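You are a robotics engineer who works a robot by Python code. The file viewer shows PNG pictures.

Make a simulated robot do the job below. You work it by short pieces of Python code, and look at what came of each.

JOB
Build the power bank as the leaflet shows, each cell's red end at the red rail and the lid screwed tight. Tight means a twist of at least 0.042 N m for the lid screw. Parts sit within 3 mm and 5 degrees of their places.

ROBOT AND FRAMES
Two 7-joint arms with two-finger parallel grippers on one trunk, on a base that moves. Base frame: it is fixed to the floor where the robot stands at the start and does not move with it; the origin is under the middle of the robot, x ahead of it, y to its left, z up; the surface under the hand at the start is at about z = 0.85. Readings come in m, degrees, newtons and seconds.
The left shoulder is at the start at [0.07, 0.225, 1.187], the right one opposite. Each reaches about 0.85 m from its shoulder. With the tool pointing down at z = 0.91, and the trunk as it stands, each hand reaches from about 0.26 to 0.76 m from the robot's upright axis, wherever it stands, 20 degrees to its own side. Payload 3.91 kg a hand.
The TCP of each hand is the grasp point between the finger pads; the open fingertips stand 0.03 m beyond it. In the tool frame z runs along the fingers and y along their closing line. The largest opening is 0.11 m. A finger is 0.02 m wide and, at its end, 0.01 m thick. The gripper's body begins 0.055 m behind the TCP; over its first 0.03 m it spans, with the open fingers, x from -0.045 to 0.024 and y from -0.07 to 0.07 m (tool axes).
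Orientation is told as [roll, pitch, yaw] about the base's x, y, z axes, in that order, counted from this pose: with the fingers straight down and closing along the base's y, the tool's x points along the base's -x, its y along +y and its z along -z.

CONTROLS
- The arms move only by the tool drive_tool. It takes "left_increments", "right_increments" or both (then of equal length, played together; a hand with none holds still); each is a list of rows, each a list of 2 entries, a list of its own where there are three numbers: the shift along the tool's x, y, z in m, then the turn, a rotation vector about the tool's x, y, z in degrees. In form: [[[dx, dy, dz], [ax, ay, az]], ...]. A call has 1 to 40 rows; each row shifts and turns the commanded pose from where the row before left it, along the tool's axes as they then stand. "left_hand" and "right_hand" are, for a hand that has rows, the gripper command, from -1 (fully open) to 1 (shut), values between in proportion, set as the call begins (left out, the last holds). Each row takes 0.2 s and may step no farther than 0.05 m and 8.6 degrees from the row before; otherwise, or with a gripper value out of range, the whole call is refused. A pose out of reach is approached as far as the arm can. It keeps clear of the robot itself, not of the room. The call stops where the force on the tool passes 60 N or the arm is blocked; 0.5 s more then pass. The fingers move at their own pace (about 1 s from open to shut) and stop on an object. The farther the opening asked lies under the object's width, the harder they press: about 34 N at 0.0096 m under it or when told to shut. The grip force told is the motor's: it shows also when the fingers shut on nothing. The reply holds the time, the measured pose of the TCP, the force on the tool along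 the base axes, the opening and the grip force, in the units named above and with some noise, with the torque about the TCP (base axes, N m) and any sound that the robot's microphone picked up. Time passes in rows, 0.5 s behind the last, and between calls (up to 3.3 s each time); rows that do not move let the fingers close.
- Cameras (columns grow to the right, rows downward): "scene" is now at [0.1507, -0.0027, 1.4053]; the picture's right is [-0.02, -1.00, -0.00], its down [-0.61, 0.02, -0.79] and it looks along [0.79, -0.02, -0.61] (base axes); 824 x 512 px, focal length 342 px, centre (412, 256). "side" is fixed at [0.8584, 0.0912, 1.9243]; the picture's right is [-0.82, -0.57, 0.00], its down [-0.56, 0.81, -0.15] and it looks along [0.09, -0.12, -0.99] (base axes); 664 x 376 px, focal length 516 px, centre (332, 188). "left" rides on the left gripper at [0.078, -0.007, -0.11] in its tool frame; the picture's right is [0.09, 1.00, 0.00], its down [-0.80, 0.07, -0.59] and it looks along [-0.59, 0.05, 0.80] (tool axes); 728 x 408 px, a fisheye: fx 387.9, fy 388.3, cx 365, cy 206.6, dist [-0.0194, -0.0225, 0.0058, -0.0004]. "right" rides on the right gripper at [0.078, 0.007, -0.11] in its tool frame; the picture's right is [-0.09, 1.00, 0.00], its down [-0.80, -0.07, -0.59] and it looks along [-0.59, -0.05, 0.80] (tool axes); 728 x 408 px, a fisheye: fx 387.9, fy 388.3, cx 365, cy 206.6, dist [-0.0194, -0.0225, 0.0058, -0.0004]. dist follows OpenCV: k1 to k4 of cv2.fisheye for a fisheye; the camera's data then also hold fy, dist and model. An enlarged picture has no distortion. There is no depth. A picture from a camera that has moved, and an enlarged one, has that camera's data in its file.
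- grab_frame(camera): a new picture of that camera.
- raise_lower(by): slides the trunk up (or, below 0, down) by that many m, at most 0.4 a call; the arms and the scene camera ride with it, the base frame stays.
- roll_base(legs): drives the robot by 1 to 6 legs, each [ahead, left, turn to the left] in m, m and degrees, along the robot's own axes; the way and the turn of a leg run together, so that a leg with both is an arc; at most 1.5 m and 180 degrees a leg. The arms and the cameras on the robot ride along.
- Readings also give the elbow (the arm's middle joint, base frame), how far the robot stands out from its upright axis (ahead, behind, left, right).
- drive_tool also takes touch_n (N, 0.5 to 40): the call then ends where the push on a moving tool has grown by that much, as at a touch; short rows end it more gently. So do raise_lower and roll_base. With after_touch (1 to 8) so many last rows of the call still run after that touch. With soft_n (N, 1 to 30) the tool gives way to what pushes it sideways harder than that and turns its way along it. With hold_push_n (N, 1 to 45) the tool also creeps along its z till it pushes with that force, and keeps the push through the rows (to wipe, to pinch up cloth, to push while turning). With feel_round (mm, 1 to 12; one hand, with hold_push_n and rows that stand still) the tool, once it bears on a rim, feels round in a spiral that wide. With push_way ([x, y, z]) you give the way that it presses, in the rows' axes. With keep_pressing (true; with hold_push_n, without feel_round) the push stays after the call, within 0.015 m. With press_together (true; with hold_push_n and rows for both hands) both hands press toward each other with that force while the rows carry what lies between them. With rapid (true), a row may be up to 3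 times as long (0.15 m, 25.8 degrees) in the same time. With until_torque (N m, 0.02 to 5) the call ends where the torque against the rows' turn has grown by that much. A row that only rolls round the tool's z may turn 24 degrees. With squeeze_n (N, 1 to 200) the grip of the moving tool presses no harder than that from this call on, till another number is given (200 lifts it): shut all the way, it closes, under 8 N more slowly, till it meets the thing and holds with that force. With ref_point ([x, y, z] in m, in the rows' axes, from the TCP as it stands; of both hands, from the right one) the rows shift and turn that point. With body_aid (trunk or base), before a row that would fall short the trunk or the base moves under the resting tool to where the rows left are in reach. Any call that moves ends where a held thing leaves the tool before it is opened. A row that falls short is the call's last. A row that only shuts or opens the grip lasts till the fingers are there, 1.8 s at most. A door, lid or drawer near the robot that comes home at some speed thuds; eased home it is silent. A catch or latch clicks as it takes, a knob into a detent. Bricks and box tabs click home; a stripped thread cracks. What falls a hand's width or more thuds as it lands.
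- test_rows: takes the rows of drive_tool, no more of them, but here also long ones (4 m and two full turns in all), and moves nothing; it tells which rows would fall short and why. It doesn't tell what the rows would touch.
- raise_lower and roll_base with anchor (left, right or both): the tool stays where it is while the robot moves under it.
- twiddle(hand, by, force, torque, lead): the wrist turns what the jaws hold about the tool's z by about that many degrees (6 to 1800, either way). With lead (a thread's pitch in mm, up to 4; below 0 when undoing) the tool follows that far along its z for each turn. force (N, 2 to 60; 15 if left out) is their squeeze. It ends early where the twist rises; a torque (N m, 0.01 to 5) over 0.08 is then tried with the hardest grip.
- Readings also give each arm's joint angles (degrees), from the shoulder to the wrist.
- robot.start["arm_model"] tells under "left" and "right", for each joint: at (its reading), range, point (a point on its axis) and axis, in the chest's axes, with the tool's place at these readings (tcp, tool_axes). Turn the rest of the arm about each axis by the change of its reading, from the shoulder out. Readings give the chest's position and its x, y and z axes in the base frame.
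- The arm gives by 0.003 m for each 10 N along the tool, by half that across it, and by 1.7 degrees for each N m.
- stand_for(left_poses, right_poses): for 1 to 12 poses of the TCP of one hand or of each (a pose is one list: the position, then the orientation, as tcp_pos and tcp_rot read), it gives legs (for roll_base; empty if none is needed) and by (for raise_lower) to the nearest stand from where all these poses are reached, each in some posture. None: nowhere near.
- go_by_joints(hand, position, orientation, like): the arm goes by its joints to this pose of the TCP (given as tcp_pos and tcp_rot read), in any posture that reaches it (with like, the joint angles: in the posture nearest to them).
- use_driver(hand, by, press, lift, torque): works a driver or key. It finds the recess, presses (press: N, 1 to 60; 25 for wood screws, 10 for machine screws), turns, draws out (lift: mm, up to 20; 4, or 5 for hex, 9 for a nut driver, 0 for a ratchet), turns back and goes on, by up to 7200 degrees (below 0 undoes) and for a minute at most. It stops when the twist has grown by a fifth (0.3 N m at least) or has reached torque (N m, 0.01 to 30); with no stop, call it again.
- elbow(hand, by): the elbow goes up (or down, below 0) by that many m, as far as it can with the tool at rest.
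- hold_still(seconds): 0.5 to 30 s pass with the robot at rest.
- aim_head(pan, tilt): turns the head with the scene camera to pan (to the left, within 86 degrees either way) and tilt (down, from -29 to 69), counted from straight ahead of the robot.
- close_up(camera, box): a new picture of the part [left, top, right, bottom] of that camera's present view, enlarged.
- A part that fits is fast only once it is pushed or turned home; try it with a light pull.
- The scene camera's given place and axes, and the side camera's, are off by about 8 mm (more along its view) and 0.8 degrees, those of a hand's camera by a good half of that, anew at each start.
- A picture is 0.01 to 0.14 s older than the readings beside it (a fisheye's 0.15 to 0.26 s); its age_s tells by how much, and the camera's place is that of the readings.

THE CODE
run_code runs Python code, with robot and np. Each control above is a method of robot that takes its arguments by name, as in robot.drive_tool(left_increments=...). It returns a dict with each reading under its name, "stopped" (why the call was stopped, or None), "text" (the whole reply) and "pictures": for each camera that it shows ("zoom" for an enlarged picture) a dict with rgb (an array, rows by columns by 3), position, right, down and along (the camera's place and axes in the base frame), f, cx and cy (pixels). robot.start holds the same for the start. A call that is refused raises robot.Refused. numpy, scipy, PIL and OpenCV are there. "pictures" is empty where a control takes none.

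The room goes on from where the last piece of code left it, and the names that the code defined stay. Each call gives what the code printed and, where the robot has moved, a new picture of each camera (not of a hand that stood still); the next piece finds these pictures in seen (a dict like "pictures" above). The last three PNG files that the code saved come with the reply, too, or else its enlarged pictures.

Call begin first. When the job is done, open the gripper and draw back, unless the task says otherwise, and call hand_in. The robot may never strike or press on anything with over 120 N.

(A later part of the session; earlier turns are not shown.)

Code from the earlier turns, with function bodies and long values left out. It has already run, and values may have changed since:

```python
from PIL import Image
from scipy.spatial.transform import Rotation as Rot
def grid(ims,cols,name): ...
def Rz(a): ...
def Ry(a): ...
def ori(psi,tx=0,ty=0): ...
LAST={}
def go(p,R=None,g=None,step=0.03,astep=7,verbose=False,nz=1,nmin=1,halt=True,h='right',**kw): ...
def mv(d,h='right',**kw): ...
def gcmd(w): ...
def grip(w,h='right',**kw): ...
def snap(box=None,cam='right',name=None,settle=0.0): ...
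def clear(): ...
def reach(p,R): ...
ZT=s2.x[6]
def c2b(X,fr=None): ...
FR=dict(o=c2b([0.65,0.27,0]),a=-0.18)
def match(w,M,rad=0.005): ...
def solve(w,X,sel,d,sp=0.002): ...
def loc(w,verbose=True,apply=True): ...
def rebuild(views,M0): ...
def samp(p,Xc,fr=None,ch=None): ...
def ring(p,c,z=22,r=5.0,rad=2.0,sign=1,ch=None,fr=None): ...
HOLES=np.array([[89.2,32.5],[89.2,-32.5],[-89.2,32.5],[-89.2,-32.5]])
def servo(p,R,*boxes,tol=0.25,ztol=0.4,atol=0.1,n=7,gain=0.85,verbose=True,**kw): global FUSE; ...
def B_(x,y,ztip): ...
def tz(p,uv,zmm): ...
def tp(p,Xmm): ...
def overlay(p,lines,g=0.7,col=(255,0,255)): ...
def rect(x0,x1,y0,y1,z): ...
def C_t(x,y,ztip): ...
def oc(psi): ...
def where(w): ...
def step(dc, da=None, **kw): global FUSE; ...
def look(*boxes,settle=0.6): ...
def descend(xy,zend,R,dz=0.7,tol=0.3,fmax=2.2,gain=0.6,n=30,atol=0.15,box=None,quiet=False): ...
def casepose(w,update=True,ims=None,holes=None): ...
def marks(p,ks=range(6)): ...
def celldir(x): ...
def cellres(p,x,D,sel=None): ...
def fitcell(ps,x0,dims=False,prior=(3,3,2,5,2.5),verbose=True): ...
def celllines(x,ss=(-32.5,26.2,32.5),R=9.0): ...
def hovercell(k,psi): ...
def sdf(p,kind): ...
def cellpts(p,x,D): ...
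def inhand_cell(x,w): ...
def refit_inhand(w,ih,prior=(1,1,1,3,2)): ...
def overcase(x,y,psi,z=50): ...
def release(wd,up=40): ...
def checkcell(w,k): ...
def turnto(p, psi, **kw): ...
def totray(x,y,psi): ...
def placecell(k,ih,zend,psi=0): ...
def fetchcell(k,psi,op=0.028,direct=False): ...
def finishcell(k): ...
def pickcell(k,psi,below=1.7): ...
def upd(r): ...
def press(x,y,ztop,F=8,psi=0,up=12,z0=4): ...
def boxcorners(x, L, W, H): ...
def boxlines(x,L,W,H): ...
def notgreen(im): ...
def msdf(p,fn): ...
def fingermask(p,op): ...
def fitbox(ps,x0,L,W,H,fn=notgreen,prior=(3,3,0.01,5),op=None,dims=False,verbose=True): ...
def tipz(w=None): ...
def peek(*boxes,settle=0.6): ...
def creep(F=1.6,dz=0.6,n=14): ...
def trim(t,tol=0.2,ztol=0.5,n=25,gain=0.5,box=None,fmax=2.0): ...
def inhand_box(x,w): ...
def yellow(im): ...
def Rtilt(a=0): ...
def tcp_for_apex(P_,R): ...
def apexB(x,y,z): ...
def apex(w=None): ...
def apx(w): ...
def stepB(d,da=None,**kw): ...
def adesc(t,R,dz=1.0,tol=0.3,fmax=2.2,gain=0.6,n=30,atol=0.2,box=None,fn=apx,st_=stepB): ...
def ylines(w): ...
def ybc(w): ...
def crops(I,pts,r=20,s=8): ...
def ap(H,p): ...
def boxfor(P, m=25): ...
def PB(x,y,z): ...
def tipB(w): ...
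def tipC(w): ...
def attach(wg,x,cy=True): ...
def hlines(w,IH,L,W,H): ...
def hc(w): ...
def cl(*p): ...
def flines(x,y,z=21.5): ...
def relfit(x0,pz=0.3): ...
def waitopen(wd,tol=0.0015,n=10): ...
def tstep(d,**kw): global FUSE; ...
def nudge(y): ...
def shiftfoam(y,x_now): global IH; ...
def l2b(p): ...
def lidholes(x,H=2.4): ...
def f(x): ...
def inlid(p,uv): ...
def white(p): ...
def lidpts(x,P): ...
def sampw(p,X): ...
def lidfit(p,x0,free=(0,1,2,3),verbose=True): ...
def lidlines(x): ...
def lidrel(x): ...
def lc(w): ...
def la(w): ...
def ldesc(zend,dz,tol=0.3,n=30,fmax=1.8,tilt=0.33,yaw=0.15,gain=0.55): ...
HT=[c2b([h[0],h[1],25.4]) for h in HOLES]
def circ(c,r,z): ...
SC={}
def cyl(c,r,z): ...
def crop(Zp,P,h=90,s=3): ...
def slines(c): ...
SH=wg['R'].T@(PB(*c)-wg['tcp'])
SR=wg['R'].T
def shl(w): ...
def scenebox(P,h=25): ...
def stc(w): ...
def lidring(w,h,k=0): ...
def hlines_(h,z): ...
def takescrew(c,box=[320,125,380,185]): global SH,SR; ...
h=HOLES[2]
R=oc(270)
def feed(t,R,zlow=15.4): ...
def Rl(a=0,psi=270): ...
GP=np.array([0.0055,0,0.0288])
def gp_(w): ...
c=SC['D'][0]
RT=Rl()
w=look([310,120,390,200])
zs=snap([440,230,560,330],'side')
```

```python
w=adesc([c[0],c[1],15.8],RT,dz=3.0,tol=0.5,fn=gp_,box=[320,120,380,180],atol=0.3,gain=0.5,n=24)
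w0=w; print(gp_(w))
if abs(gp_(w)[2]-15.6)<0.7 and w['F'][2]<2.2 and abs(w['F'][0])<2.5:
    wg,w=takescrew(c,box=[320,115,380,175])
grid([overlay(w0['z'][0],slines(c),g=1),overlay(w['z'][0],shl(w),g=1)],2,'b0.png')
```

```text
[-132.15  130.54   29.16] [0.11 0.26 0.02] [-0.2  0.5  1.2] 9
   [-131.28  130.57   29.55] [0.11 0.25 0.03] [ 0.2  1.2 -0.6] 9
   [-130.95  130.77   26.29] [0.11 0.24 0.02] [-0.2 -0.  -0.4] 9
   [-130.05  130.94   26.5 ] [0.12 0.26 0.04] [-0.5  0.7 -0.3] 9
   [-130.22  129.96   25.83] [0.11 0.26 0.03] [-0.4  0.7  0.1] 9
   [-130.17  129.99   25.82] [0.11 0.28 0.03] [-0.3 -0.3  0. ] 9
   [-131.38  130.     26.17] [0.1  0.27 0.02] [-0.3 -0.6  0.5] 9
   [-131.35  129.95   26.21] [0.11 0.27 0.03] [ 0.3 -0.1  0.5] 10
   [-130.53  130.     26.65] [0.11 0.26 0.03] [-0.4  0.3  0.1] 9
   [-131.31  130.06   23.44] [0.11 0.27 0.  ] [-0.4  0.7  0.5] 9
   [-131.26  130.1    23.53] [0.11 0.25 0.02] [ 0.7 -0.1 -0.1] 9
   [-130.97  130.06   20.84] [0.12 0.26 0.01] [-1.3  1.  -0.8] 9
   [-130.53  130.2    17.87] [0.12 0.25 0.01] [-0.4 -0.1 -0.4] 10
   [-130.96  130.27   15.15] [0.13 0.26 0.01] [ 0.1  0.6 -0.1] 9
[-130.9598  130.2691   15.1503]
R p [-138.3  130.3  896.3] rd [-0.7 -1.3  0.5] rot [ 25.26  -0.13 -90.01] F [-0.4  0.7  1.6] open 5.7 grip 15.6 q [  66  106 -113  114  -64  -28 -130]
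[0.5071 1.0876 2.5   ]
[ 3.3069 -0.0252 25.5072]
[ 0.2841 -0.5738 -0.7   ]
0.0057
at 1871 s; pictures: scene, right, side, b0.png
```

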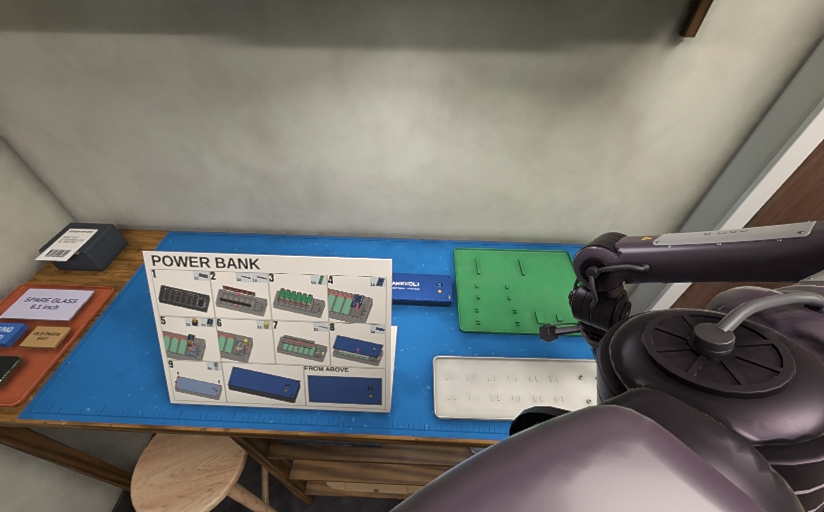

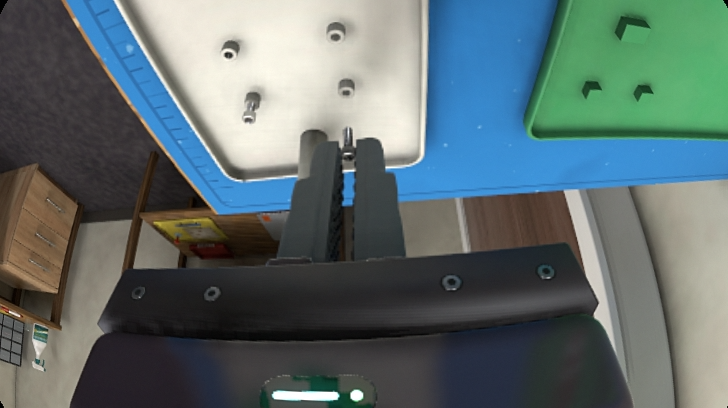

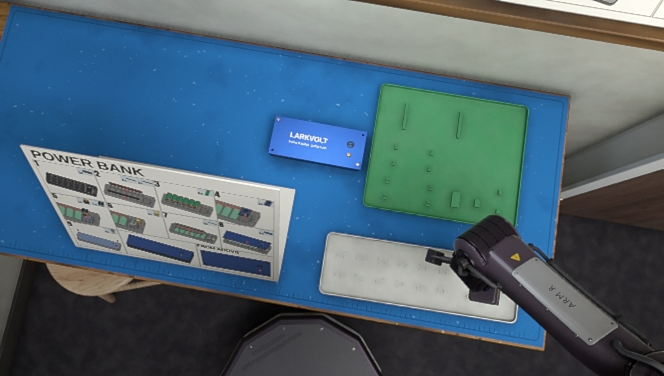

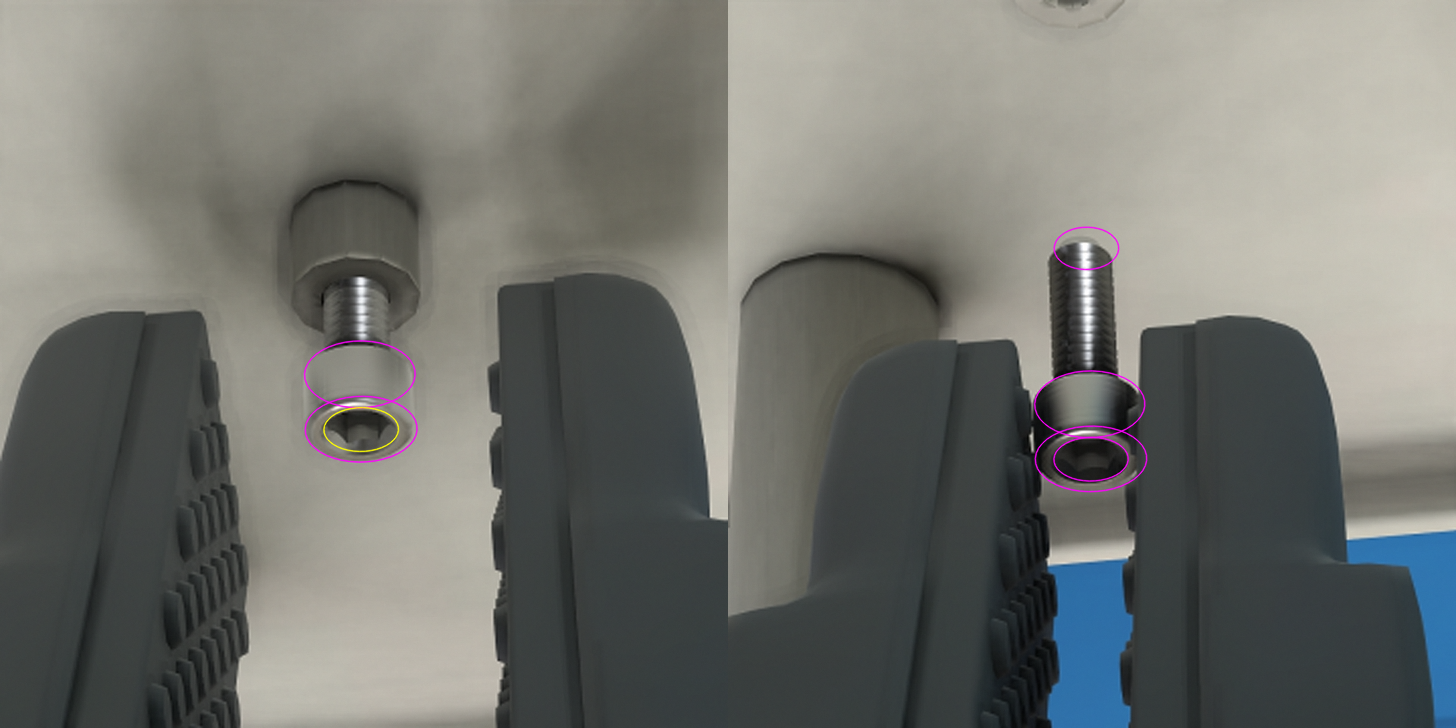

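```python
ST=SH+SR@np.array([0.00025,0,-0.016])+np.array([0,-0.3,0])/1000
def carry_tilted(h):
    go(PB(-215,135,55)-RT@GP,RT,step=0.015)
    go(B_(-280,200,75),ori(270),step=0.015,astep=4)
    go(B_(-350,280,75),ori(180),step=0.015,astep=7); go(C_t(max(h[0],0)+20,0,75),oc(90),step=0.015,astep=7,verbose=True)
    R=Rz(FR['a']+180)@SR.T
    print(np.round(np.degrees(Rot.from_matrix(R@Rl(0,90).T).as_rotvec()),2))
    go(c2b([h[0],h[1],45])-R@ST,R,step=0.012,astep=3,verbose=True); print(clear())
    w=look([320,90,380,150],[320,115,380,175]); print(w['n'],stc(w),lidring(w,h)); return R,w
h=HOLES[3]; R,w=carry_tilted(h)
grid([overlay(z,shl(w)+[circ(h,2.65,25.4),(circ(h,2.0,22.4),(255,255,0))],g=0.6) for z in w['z']],2,'b1.png')
```

```text
R p [-498.   335.6  957.5] rd [ 0.6 -1.6  1.4] rot [ 0.11 -0.01 89.97] F [0.1 0.7 0.3] open 5.7 grip 15.9 q [ 81  58 -94  74 -78  -1  57]
[ 0.25  0.35 -0.15]
R p [-599.1  302.8  938.4] rd [ 0.1 -2.3  0.4] rot [25.41 -0.31 89.9 ] F [-0.2 -0.1 -0.2] open 5.7 grip 14.6 q [ 69  62 -86  84 -52   3  61]
[np.float64(0.078), np.float64(0.235)]
15 [-89.3689 -34.6942  45.2818] (array([-88.45, -32.45]), np.float64(9.3))
at 1884 s; pictures: scene, right, side, b1.png
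```

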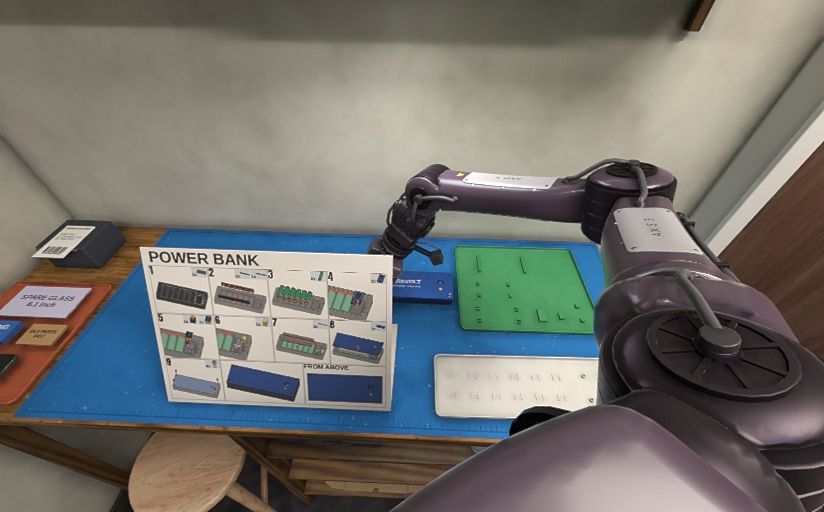

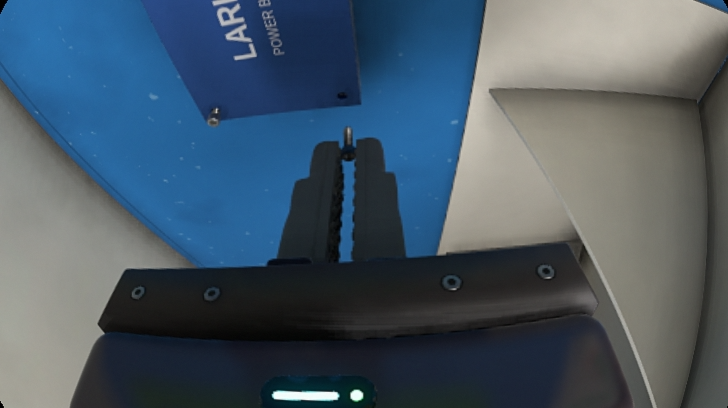

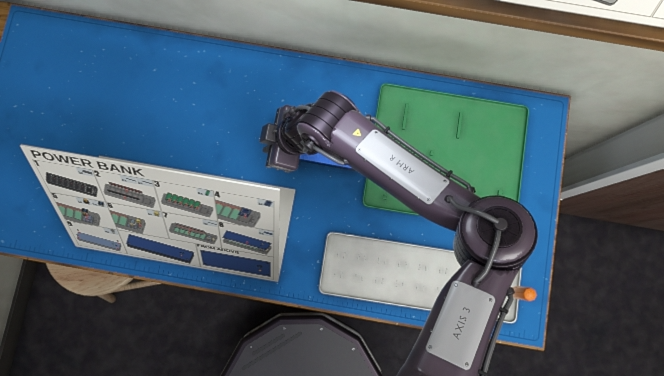

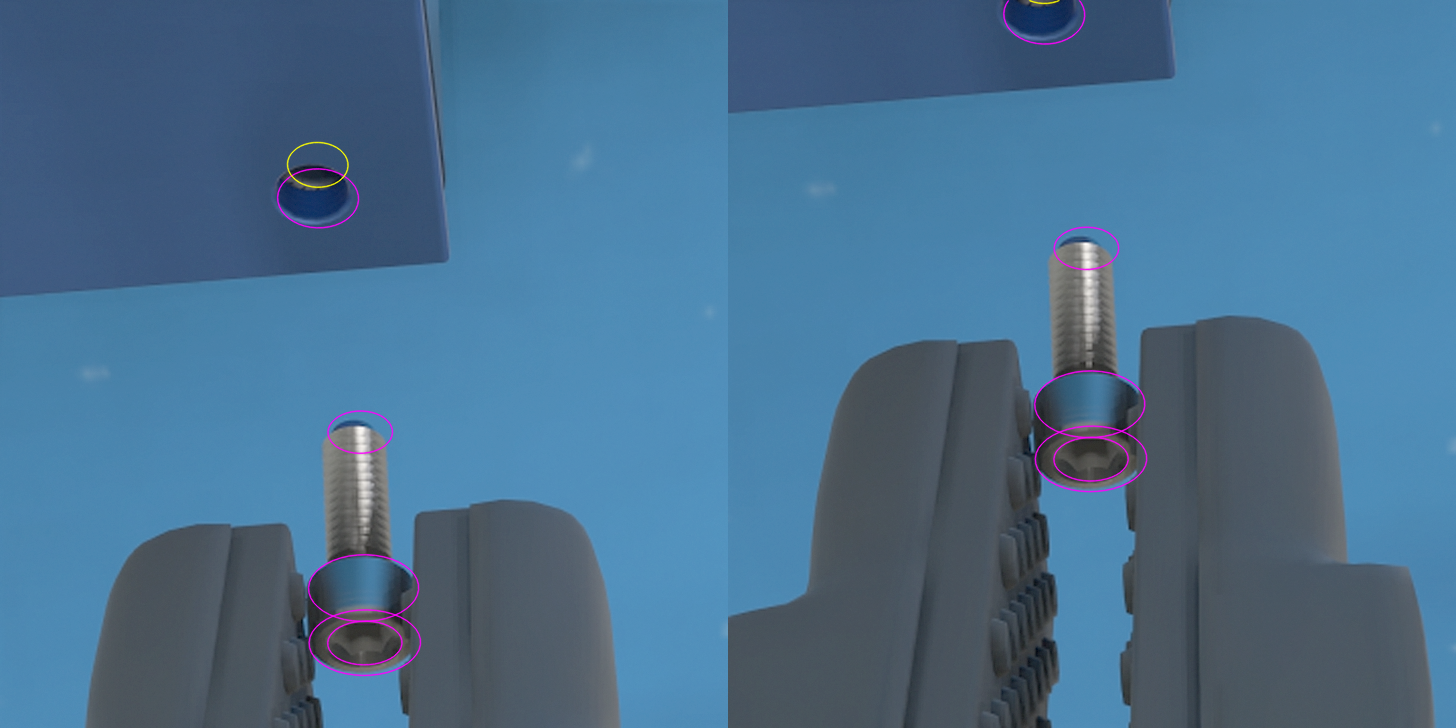

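```python
w=feed((-88.85,-32.4),R,zlow=16.1)
Image.fromarray(overlay(w['z'][0],shl(w)+[(circ(h,2.65,25.4),(255,255,0))],g=0.7)).save('b0.png')
```

```text
[-89.32 -31.98  30.87] [0.29 0.28 0.02] [-0.3  0.   0.6] 14
   [-89.36 -32.07  30.99] [ 0.32  0.33 -0.01] [0.7 0.  0.5] 14
   [-88.93 -32.08  31.15] [ 0.32  0.35 -0.01] [-0.7  0.6  0.4] 14
   [-88.63 -31.96  29.35] [-0.05 -0.05 -0.07] [-0.5  0.5 -0.2] 13
   [-88.57 -31.97  29.36] [-0.07 -0.09 -0.05] [-0.2 -0.6 -0.5] 13
   [-88.57 -31.98  29.34] [-0.07 -0.11 -0.05] [ 0.3  0.1 -0.4] 13
   [-89.05 -33.08  29.44] [-0.08 -0.1  -0.03] [0.7 0.4 0.4] 13
   [-89.11 -33.09  29.48] [-0.07 -0.09 -0.05] [-0.9  0.3 -0.7] 13
   [-88.79 -32.16  29.62] [-0.09 -0.1  -0.04] [ 0.  -0.2  0. ] 14
   [-89.06 -32.05  26.36] [-0.07 -0.1  -0.04] [-0.1  0.2 -0.8] 12
  > [-89.08 -32.06  26.42] [-1.6 -0.7 -0.4] 12
  > [-89.26 -33.05  25.72] [-0.3 -0.6  0.1] 12
  > [-88.99 -32.08  25.92] [ 0.3 -0.1  0.2] 12
  > [-89.25 -32.21  25.13] [ 0.9  0.3 -0.4] 12
  > [-88.69 -32.28  24.32] [ 0.2 -0.1  0.2] 12
  > [-88.76 -32.31  24.33] [-0.7  0.7 -0.4] 12
  > [-88.36 -32.33  23.42] [-0.   0.7  0.1] 12
  > [-88.89 -32.43  22.59] [-0.5  0.2 -0.2] 12
  > [-88.63 -32.44  21.77] [-0.5 -0.3  0.2] 12
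  > [-88.94 -31.9   20.96] [ 0.1 -0.4 -0.3] 12
  > [-89.51 -32.01  20.08] [-0.2  1.1  0.5] 12
  > [-88.81 -32.14  19.42] [ 0.   0.5 -0.1] 13
  > [-88.79 -32.21  18.56] [-0.9 -0.  -0.4] 13
  > [-88.73 -32.21  18.59] [-1.   0.2 -0.5] 13
  > [-88.73 -32.27  17.73] [-0.9 -0.1  0.1] 13
  > [-88.59 -32.65  16.75] [-0.9 -0.8 -1.3] 13
  > [-88.56 -32.61  16.79] [-1.  -1.4 -0.6] 13
  > [-88.56 -32.6   16.78] [-1.1  0.9  1.8] 13
  > [-88.53 -32.64  16.76] [-0.8  0.2  2.9] 13
at 1921 s; pictures: scene, right, side, b0.png
```

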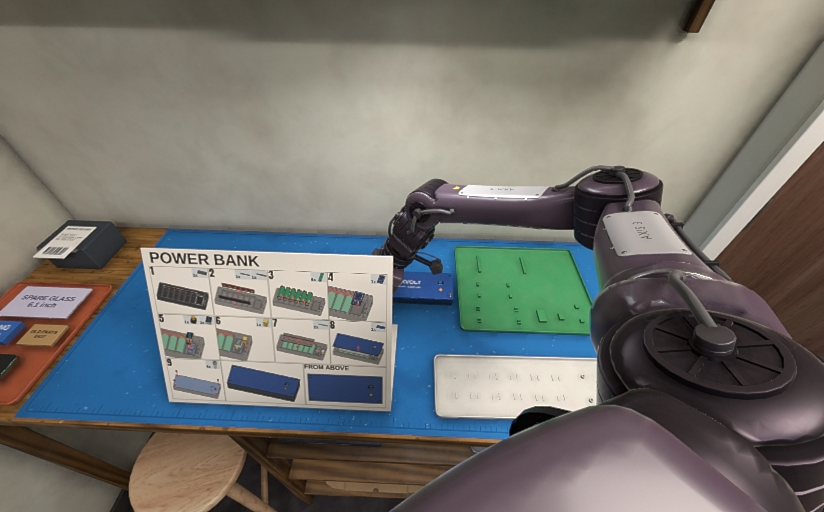

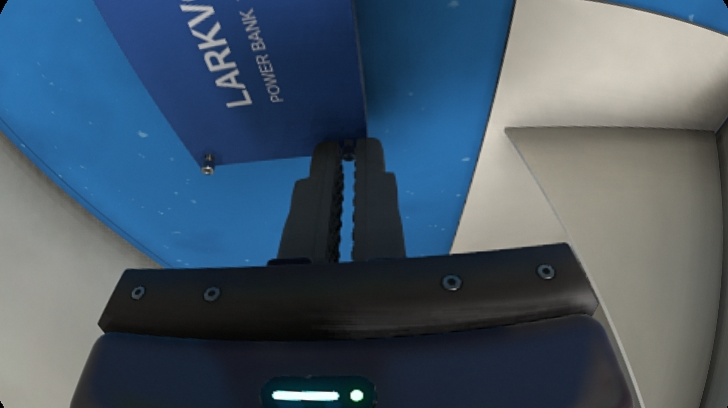

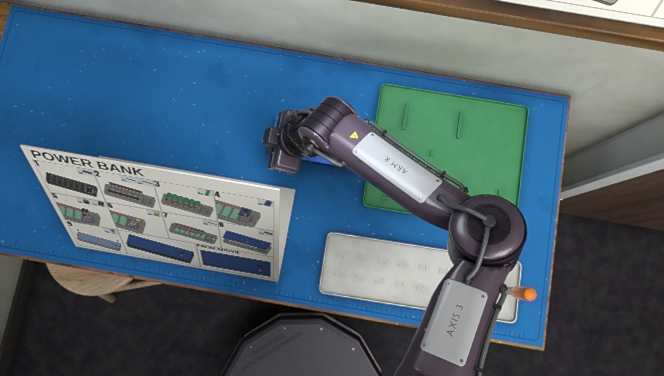

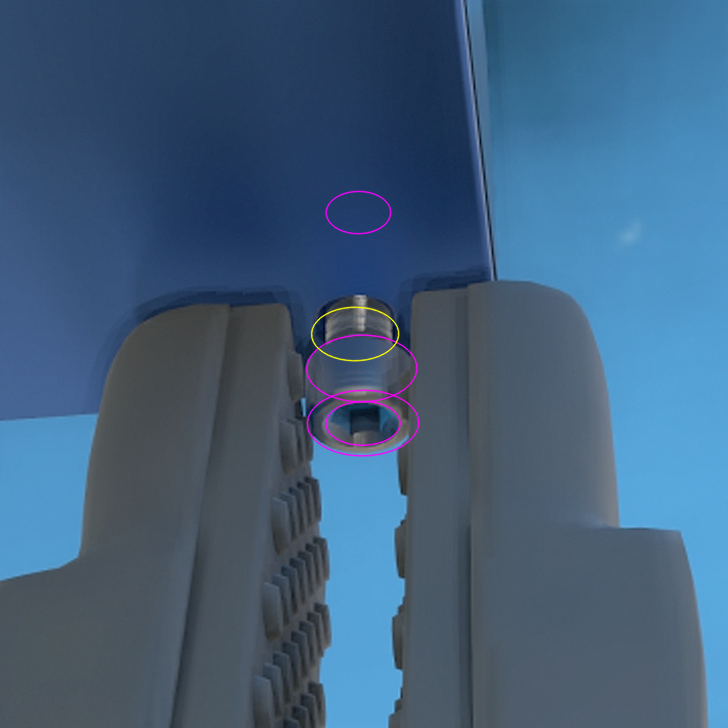

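```python
step([0,0,0.4]); grip(0.014,squeeze_n=40); upd(robot.hold_still(seconds=1.0)); print(LAST['right_opening'])
mv([0,0,10],step=0.002); mv([0,0,22],step=0.006,g=gcmd(0.016))
wv=look(boxfor(c2b([*HOLES[3],30]),25),boxfor(c2b([*HOLES[2],30]),25))
ims=[overlay(wv['z'][0],hlines_(HOLES[3],32.55),g=0.6),overlay(wv['z'][1],hlines_(HOLES[2],32.55),g=0.6)]
go(C_t(20,0,78),oc(90),step=0.012,astep=3); go(B_(-350,280,75),ori(180),step=0.015); go(B_(-270,150,65),ori(270),step=0.015,verbose=True)
c=SC['C'][0]
go(PB(-200,c[1],55)-RT@GP,RT,step=0.012,astep=3,verbose=True); w=look(); print(w['n'],gp_(w),clear())
go(PB(c[0]-10,c[1],40)-RT@GP,RT,step=0.008,touch_n=4); go(PB(c[0],c[1],29)-RT@GP,RT,step=0.004,touch_n=4,verbose=True)
w=look([310,100,390,180]); print(w['n'],gp_(w))
grid([i[114:614,114:614] for i in ims]+[overlay(w['z'][0],slines(c),g=1)[114:614,114:614]],3,'b1.png')
```

```text
0.0138
R p [-270.2  149.7  946.8] rd [-0.7 -1.3 -0.8] rot [  0.02   0.03 -90.04] F [-0.   0.1  1.2] open 16.0 grip 0.0 q [  72  112 -100  125  -64  -10 -129]
R p [-207.4   81.6  936.2] rd [-0.4 -2.9  0.6] rot [ 24.99   0.05 -90.05] F [-0.3  0.4  0.4] open 16.0 grip 0.0 q [  61  104 -101  131  -79  -30 -108]
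9 [-200.0415   81.5841   56.3724] [np.float64(0.171), np.float64(0.121)]
R p [-136.6   82.3  910.2] rd [-0.4 -0.6 -0.5] rot [ 25.  -0. -90.] F [ 0.1 -0.2  0.5] open 16.0 grip 0.1 q [  56  112 -107  124  -61  -31 -127]
7 [-130.0832   82.1857   28.8946]
at 1944 s; pictures: scene, right, side, b1.png
```

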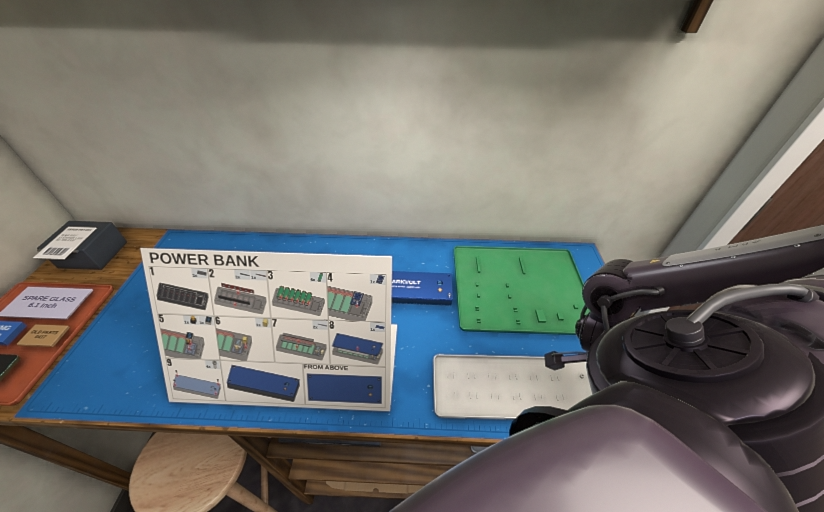

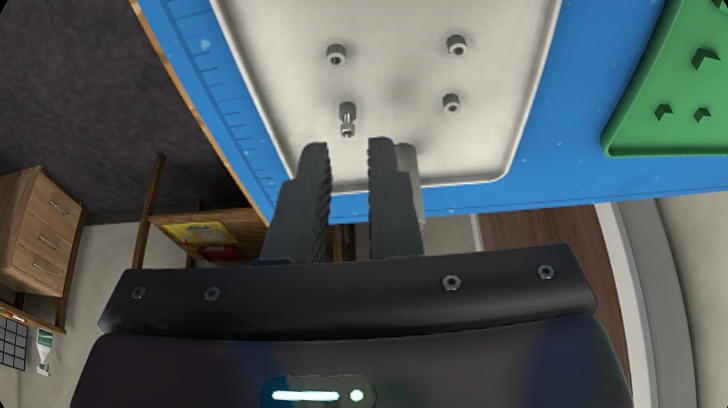

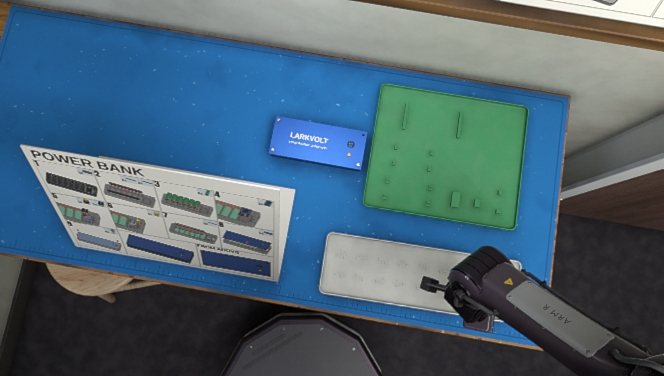

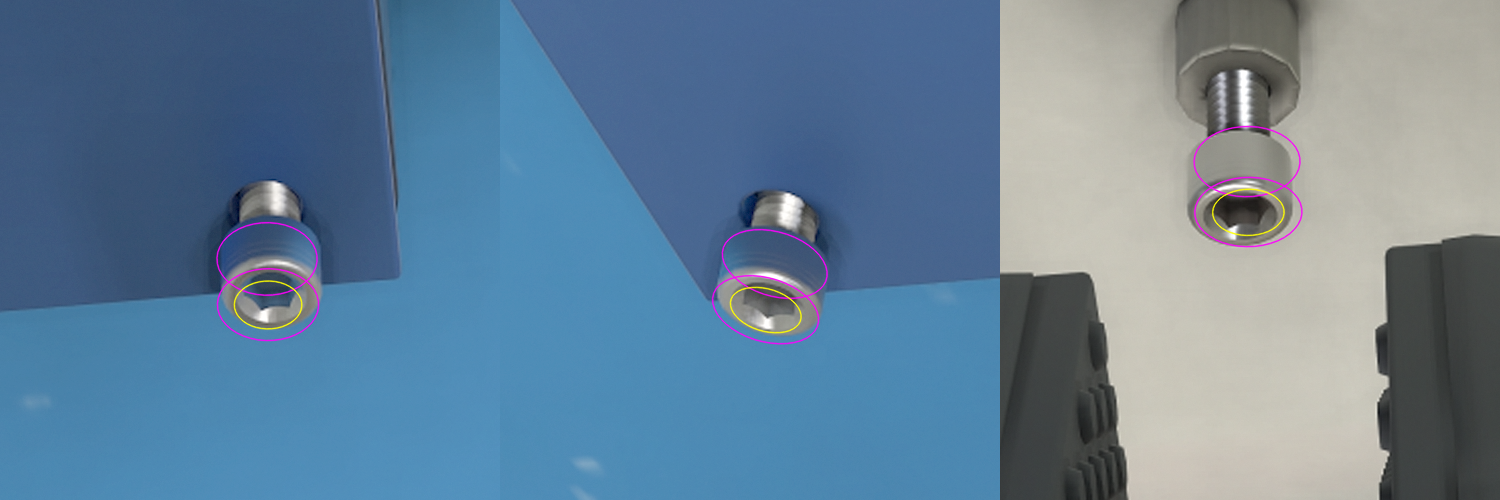

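```python
c=SC['C'][0]+np.array([0,-0.45,0])
w=adesc([c[0],c[1],15.8],RT,dz=3.0,tol=0.55,fn=gp_,box=[320,120,380,180],atol=0.35,gain=0.5,n=24)
w0=w; print(gp_(w))
if abs(gp_(w)[2]-15.6)<0.7 and w['F'][2]<2.2 and abs(w['F'][0])<2.5:
    wg,w=takescrew(c,box=[320,115,380,175])
grid([overlay(w0['z'][0],slines(c),g=1),overlay(w['z'][0],shl(w),g=1)],2,'b0.png')
```

```text
[-130.15   82.44   28.86] [0.11 0.24 0.08] [ 0.4  0.7 -0.1] 8
   [-129.43   82.49   28.39] [0.15 0.28 0.11] [-0.8  0.   0.8] 7
   [-129.43   82.58   28.35] [0.16 0.29 0.12] [ 0.4 -0.1 -0.6] 7
   [-129.53   81.56   28.73] [0.15 0.31 0.12] [ 0.2 -0.8 -0.2] 7
   [-129.23   81.55   25.62] [0.16 0.32 0.13] [-0.5  0.   0.8] 6
   [-129.85   81.66   22.53] [0.18 0.3  0.1 ] [-0.1  0.4  0.7] 7
   [-129.18   82.58   20.08] [0.17 0.29 0.1 ] [ 0.3 -0.1  0.1] 7
   [-129.12   82.68   20.04] [0.17 0.29 0.09] [ 0.3  0.4 -0.1] 7
   [-129.39   81.61   19.57] [0.18 0.3  0.09] [-0.3 -0.9  0.3] 6
   [-129.63   81.58   17.01] [0.18 0.3  0.11] [ 0.4  0.1 -0.9] 6
   [-128.93   81.63   15.52] [0.19 0.3  0.12] [ 0.1  0.2 -2.2] 7
[-128.9345   81.6348   15.5216]
R p [-136.3   81.7  896.7] rd [-0.4 -0.9  0.2] rot [ 25.3   -0.18 -90.11] F [ 0.3 -0.   1.7] open 6.0 grip 15.0 q [  54  109 -109  122  -59  -32 -127]
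[ 0.2296 -0.2174  1.6   ]
[ 3.6103  0.4742 25.322 ]
[ 0.3264 -0.4832  0.    ]
0.006
at 1964 s; pictures: scene, right, side, b0.png
```

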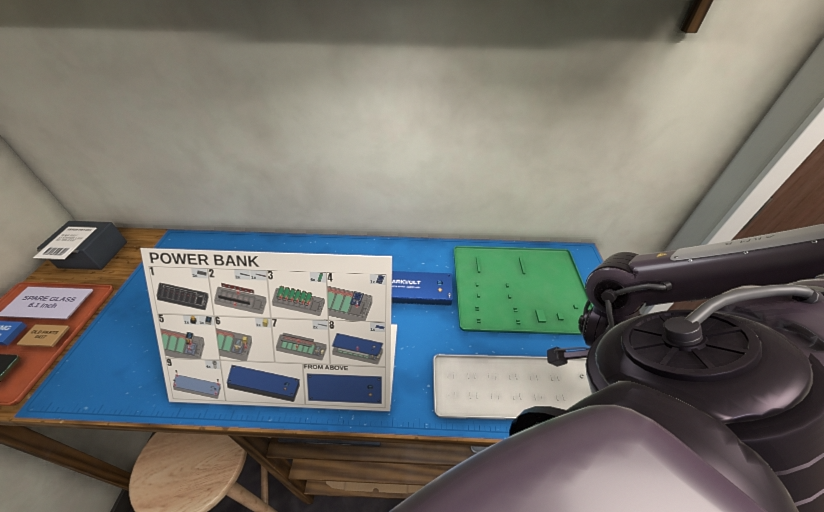

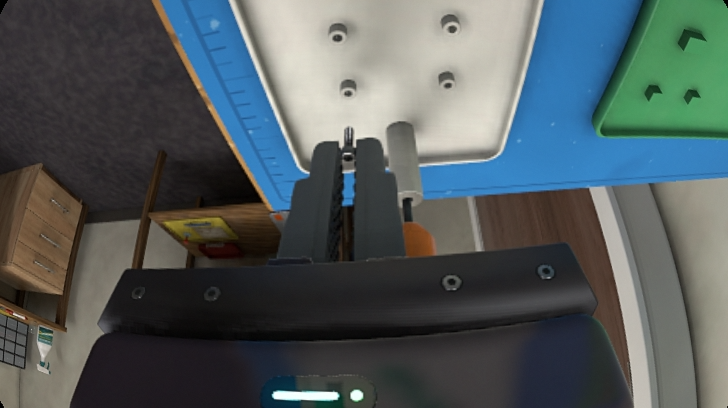

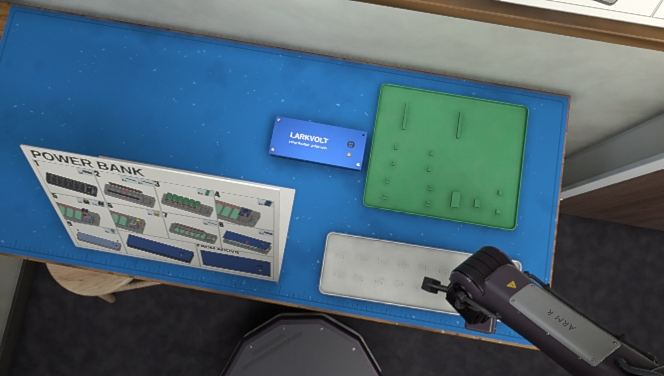

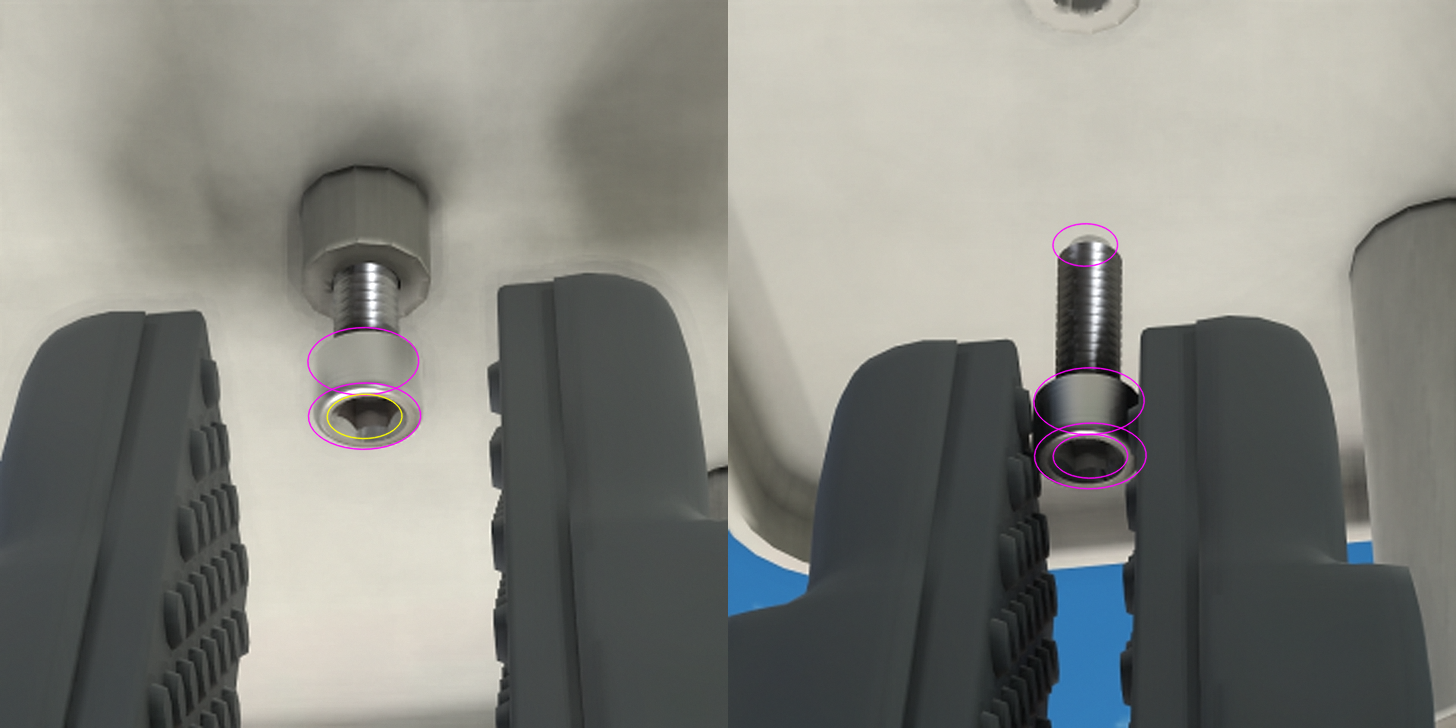

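```python
wd1=look([320,100,490,270])
ST=SH+SR@np.array([0.0004,0,-0.016])+np.array([0,0.25,0])/1000
go(PB(-190,82,50)-RT@GP,RT,step=0.015); wd2=look([310,100,490,280])
h=HOLES[0]; R,w=carry_tilted(h)
grid([overlay(w['z'][0],shl(w)+[circ(h,2.65,25.4),(circ(h,2.0,22.4),(255,255,0))],g=0.6),wd1['z'][0]['rgb'],wd2['z'][0]['rgb']],3,'b1.png')
```

```text
R p [-409.   335.8  957.4] rd [-1.  -0.2  2.3] rot [ 0.03  0.03 89.89] F [-0.4  0.2  1.1] open 6.0 grip 14.8 q [ 72  71 -83  80 -79  -4  49]
[ 0.14  0.41 -0.26]
R p [-420.8  368.6  938.4] rd [-0.2  0.4  0.6] rot [25.45 -0.2  89.77] F [-0.8 -0.5 -0.3] open 6.0 grip 14.8 q [ 62  77 -80  74 -55  18  40]
[np.float64(0.194), np.float64(0.214)]
20 [88.3432 32.6414 45.927 ] (array([90.55, 32.6 ]), np.float64(15.2))
at 1979 s; pictures: scene, right, side
```

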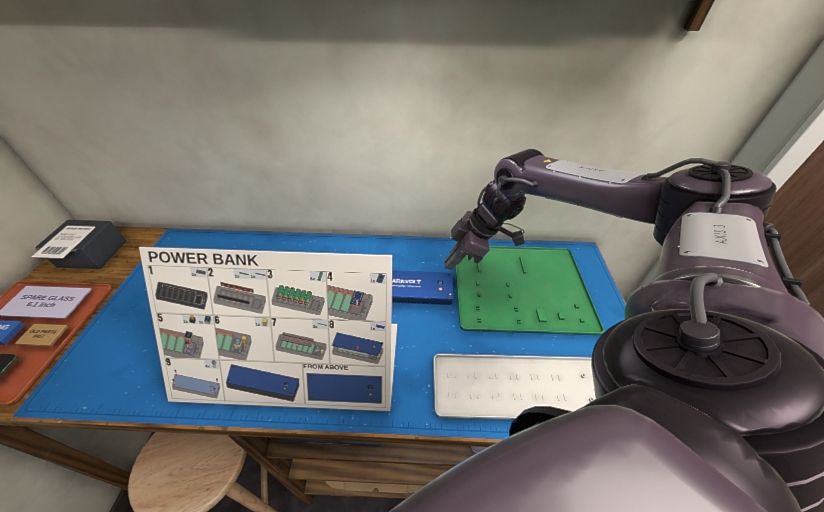

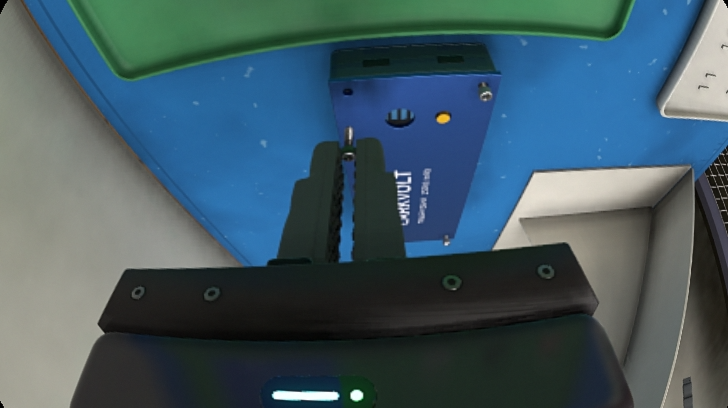

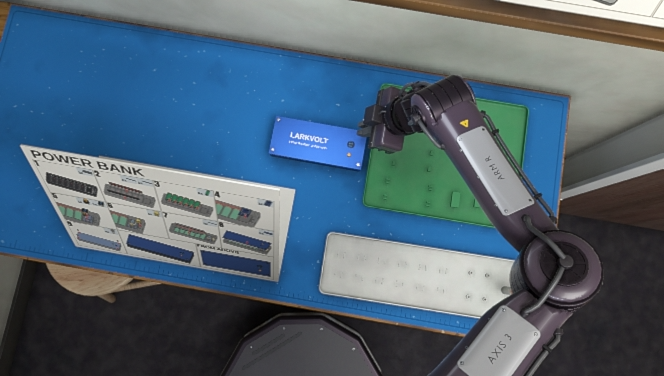

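```python
go(c2b([h[0]+0.4,h[1],33])-R@ST,R,step=0.005)
w=look([320,95,380,155],boxfor(c2b([*HOLES[1],30]),25)); print(w['n'],stc(w),lidring(w,h))
grid([overlay(w['z'][0],shl(w)+[circ(h,2.65,25.4),(circ(h,2.0,22.4),(255,255,0))],g=0.6),overlay(w['z'][1],hlines_(HOLES[1],32.55),g=0.6)],2,'b0.png')
grid([wd1['z'][0]['rgb'],wd2['z'][0]['rgb']],2,'b2.png')
```

```text
14 [89.2964 31.606  32.8404] (array([90.75, 32.5 ]), np.float64(13.5))
at 1980 s; pictures: scene, right, side, b0.png, b2.png
```

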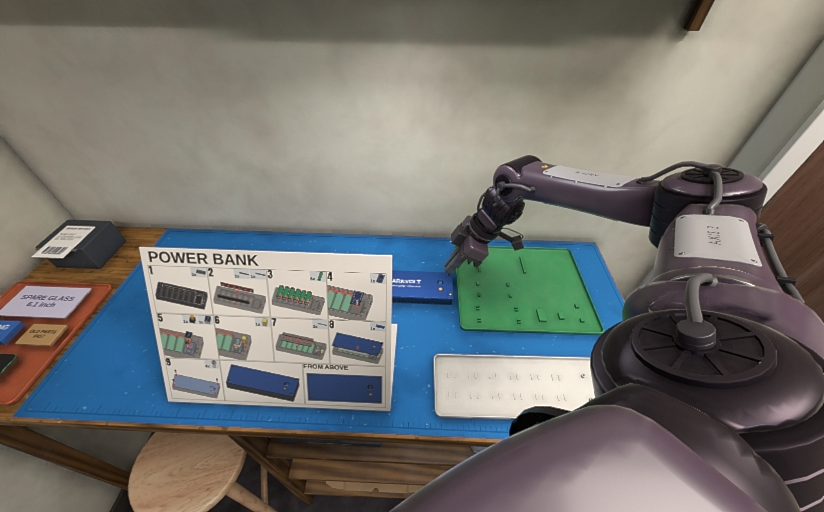

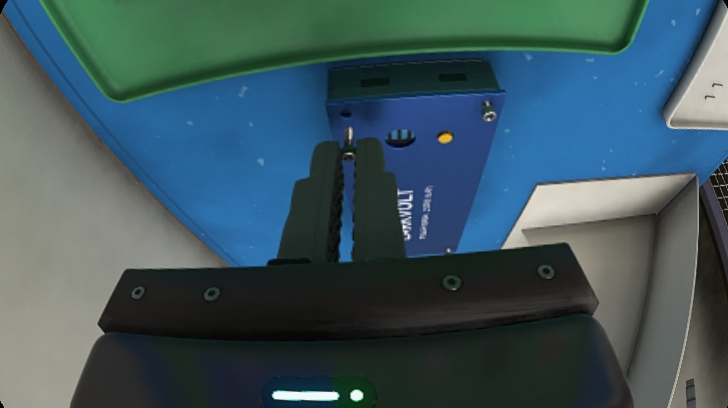

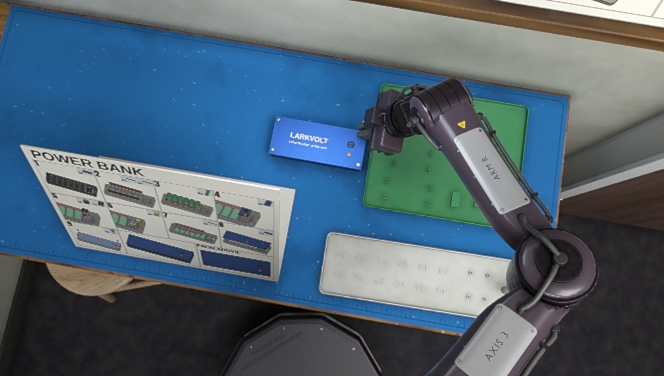

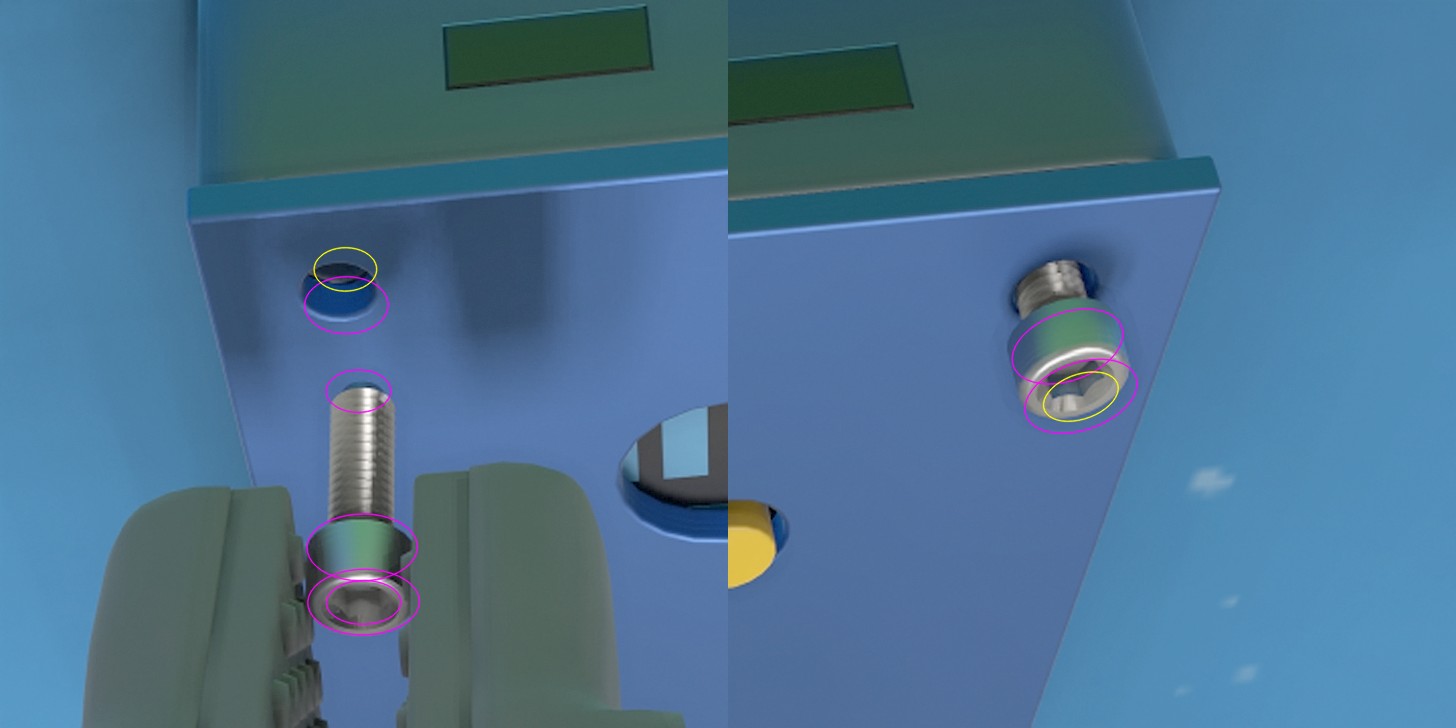

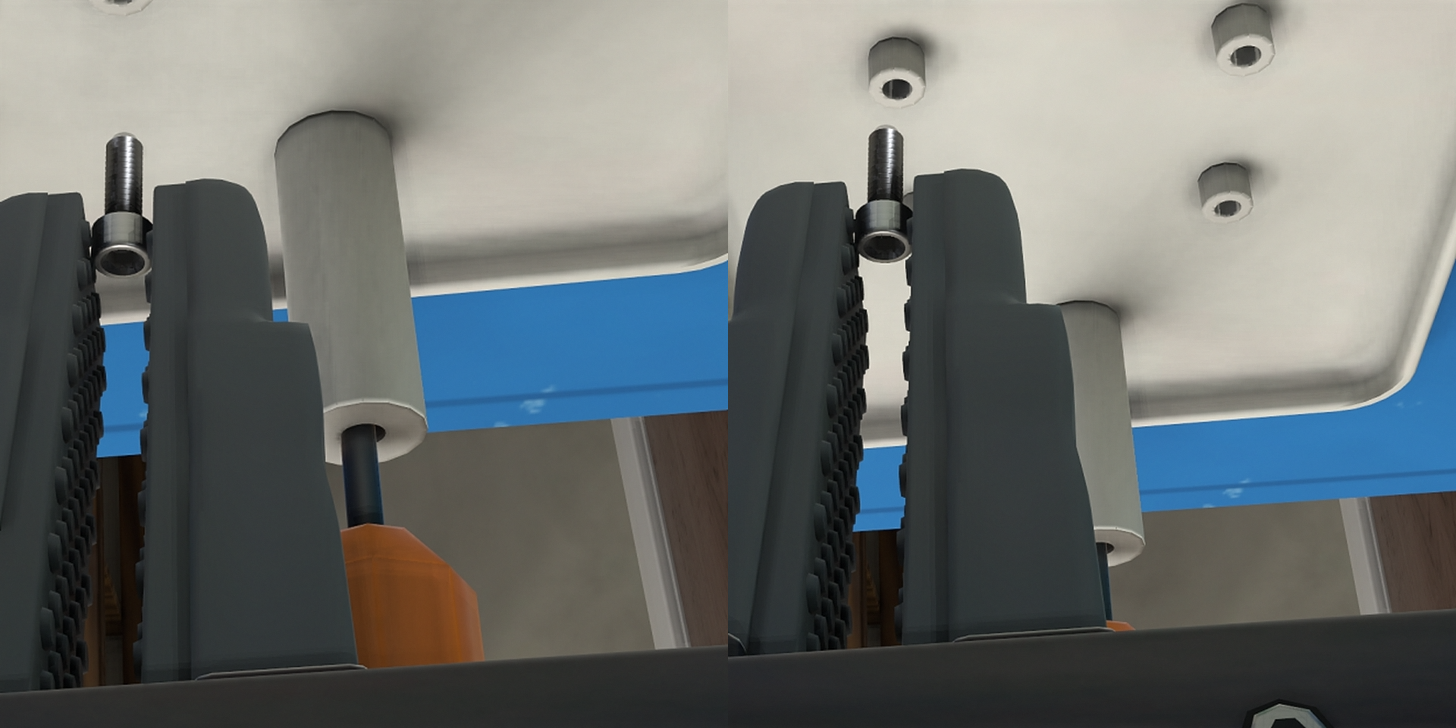

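```python
w=feed((90.2,32.9),R,zlow=16.1)
Image.fromarray(overlay(w['z'][0],shl(w)+[(circ((90.2,32.9),2.65,25.4),(255,255,0))],g=0.7)).save('b1.png')
```

```text
[90.54 33.08 31.17] [-0.13 -0.12 -0.21] [-0.1  0.5 -0.1] 24
   [90.4  33.25 29.12] [-0.15 -0.13 -0.21] [-0.2  0.1 -0.6] 26
   [90.35 33.54 26.03] [-0.14 -0.12 -0.22] [-0.4  0.3  0.6] 26
   [90.41 32.95 25.94] [-0.14 -0.13 -0.21] [ 0.4  0.3 -0.3] 25
  > [90.29 32.94 25.97] [-0.5 -0.6  0. ] 26
  > [90.32 32.96 25.96] [0.2 0.  0.1] 25
  > [91.23 33.28 24.93] [-0.1  0.4  0. ] 25
  > [90.26 32.53 24.86] [-0.7 -0.  -0.5] 25
  > [90.15 32.85 23.76] [ 0.6 -0.4  0.2] 26
  > [90.2  32.15 23.71] [ 0.6 -0.6  0.4] 26
  > [90.1  32.11 23.74] [ 0.6 -0.5  0.1] 26
  > [90.05 32.43 23.65] [ 0.1 -1.   0.3] 25
  > [89.85 32.72 22.61] [-0.1 -0.   0. ] 25
  > [89.83 32.75 22.64] [ 0.1 -0.3  0.4] 25
  > [90.48 32.58 21.89] [-0.3 -0.5  0. ] 24
  > [90.3  32.22 21.81] [0.4 1.1 3.5] 25
at 2000 s; pictures: scene, right, side, b1.png
```

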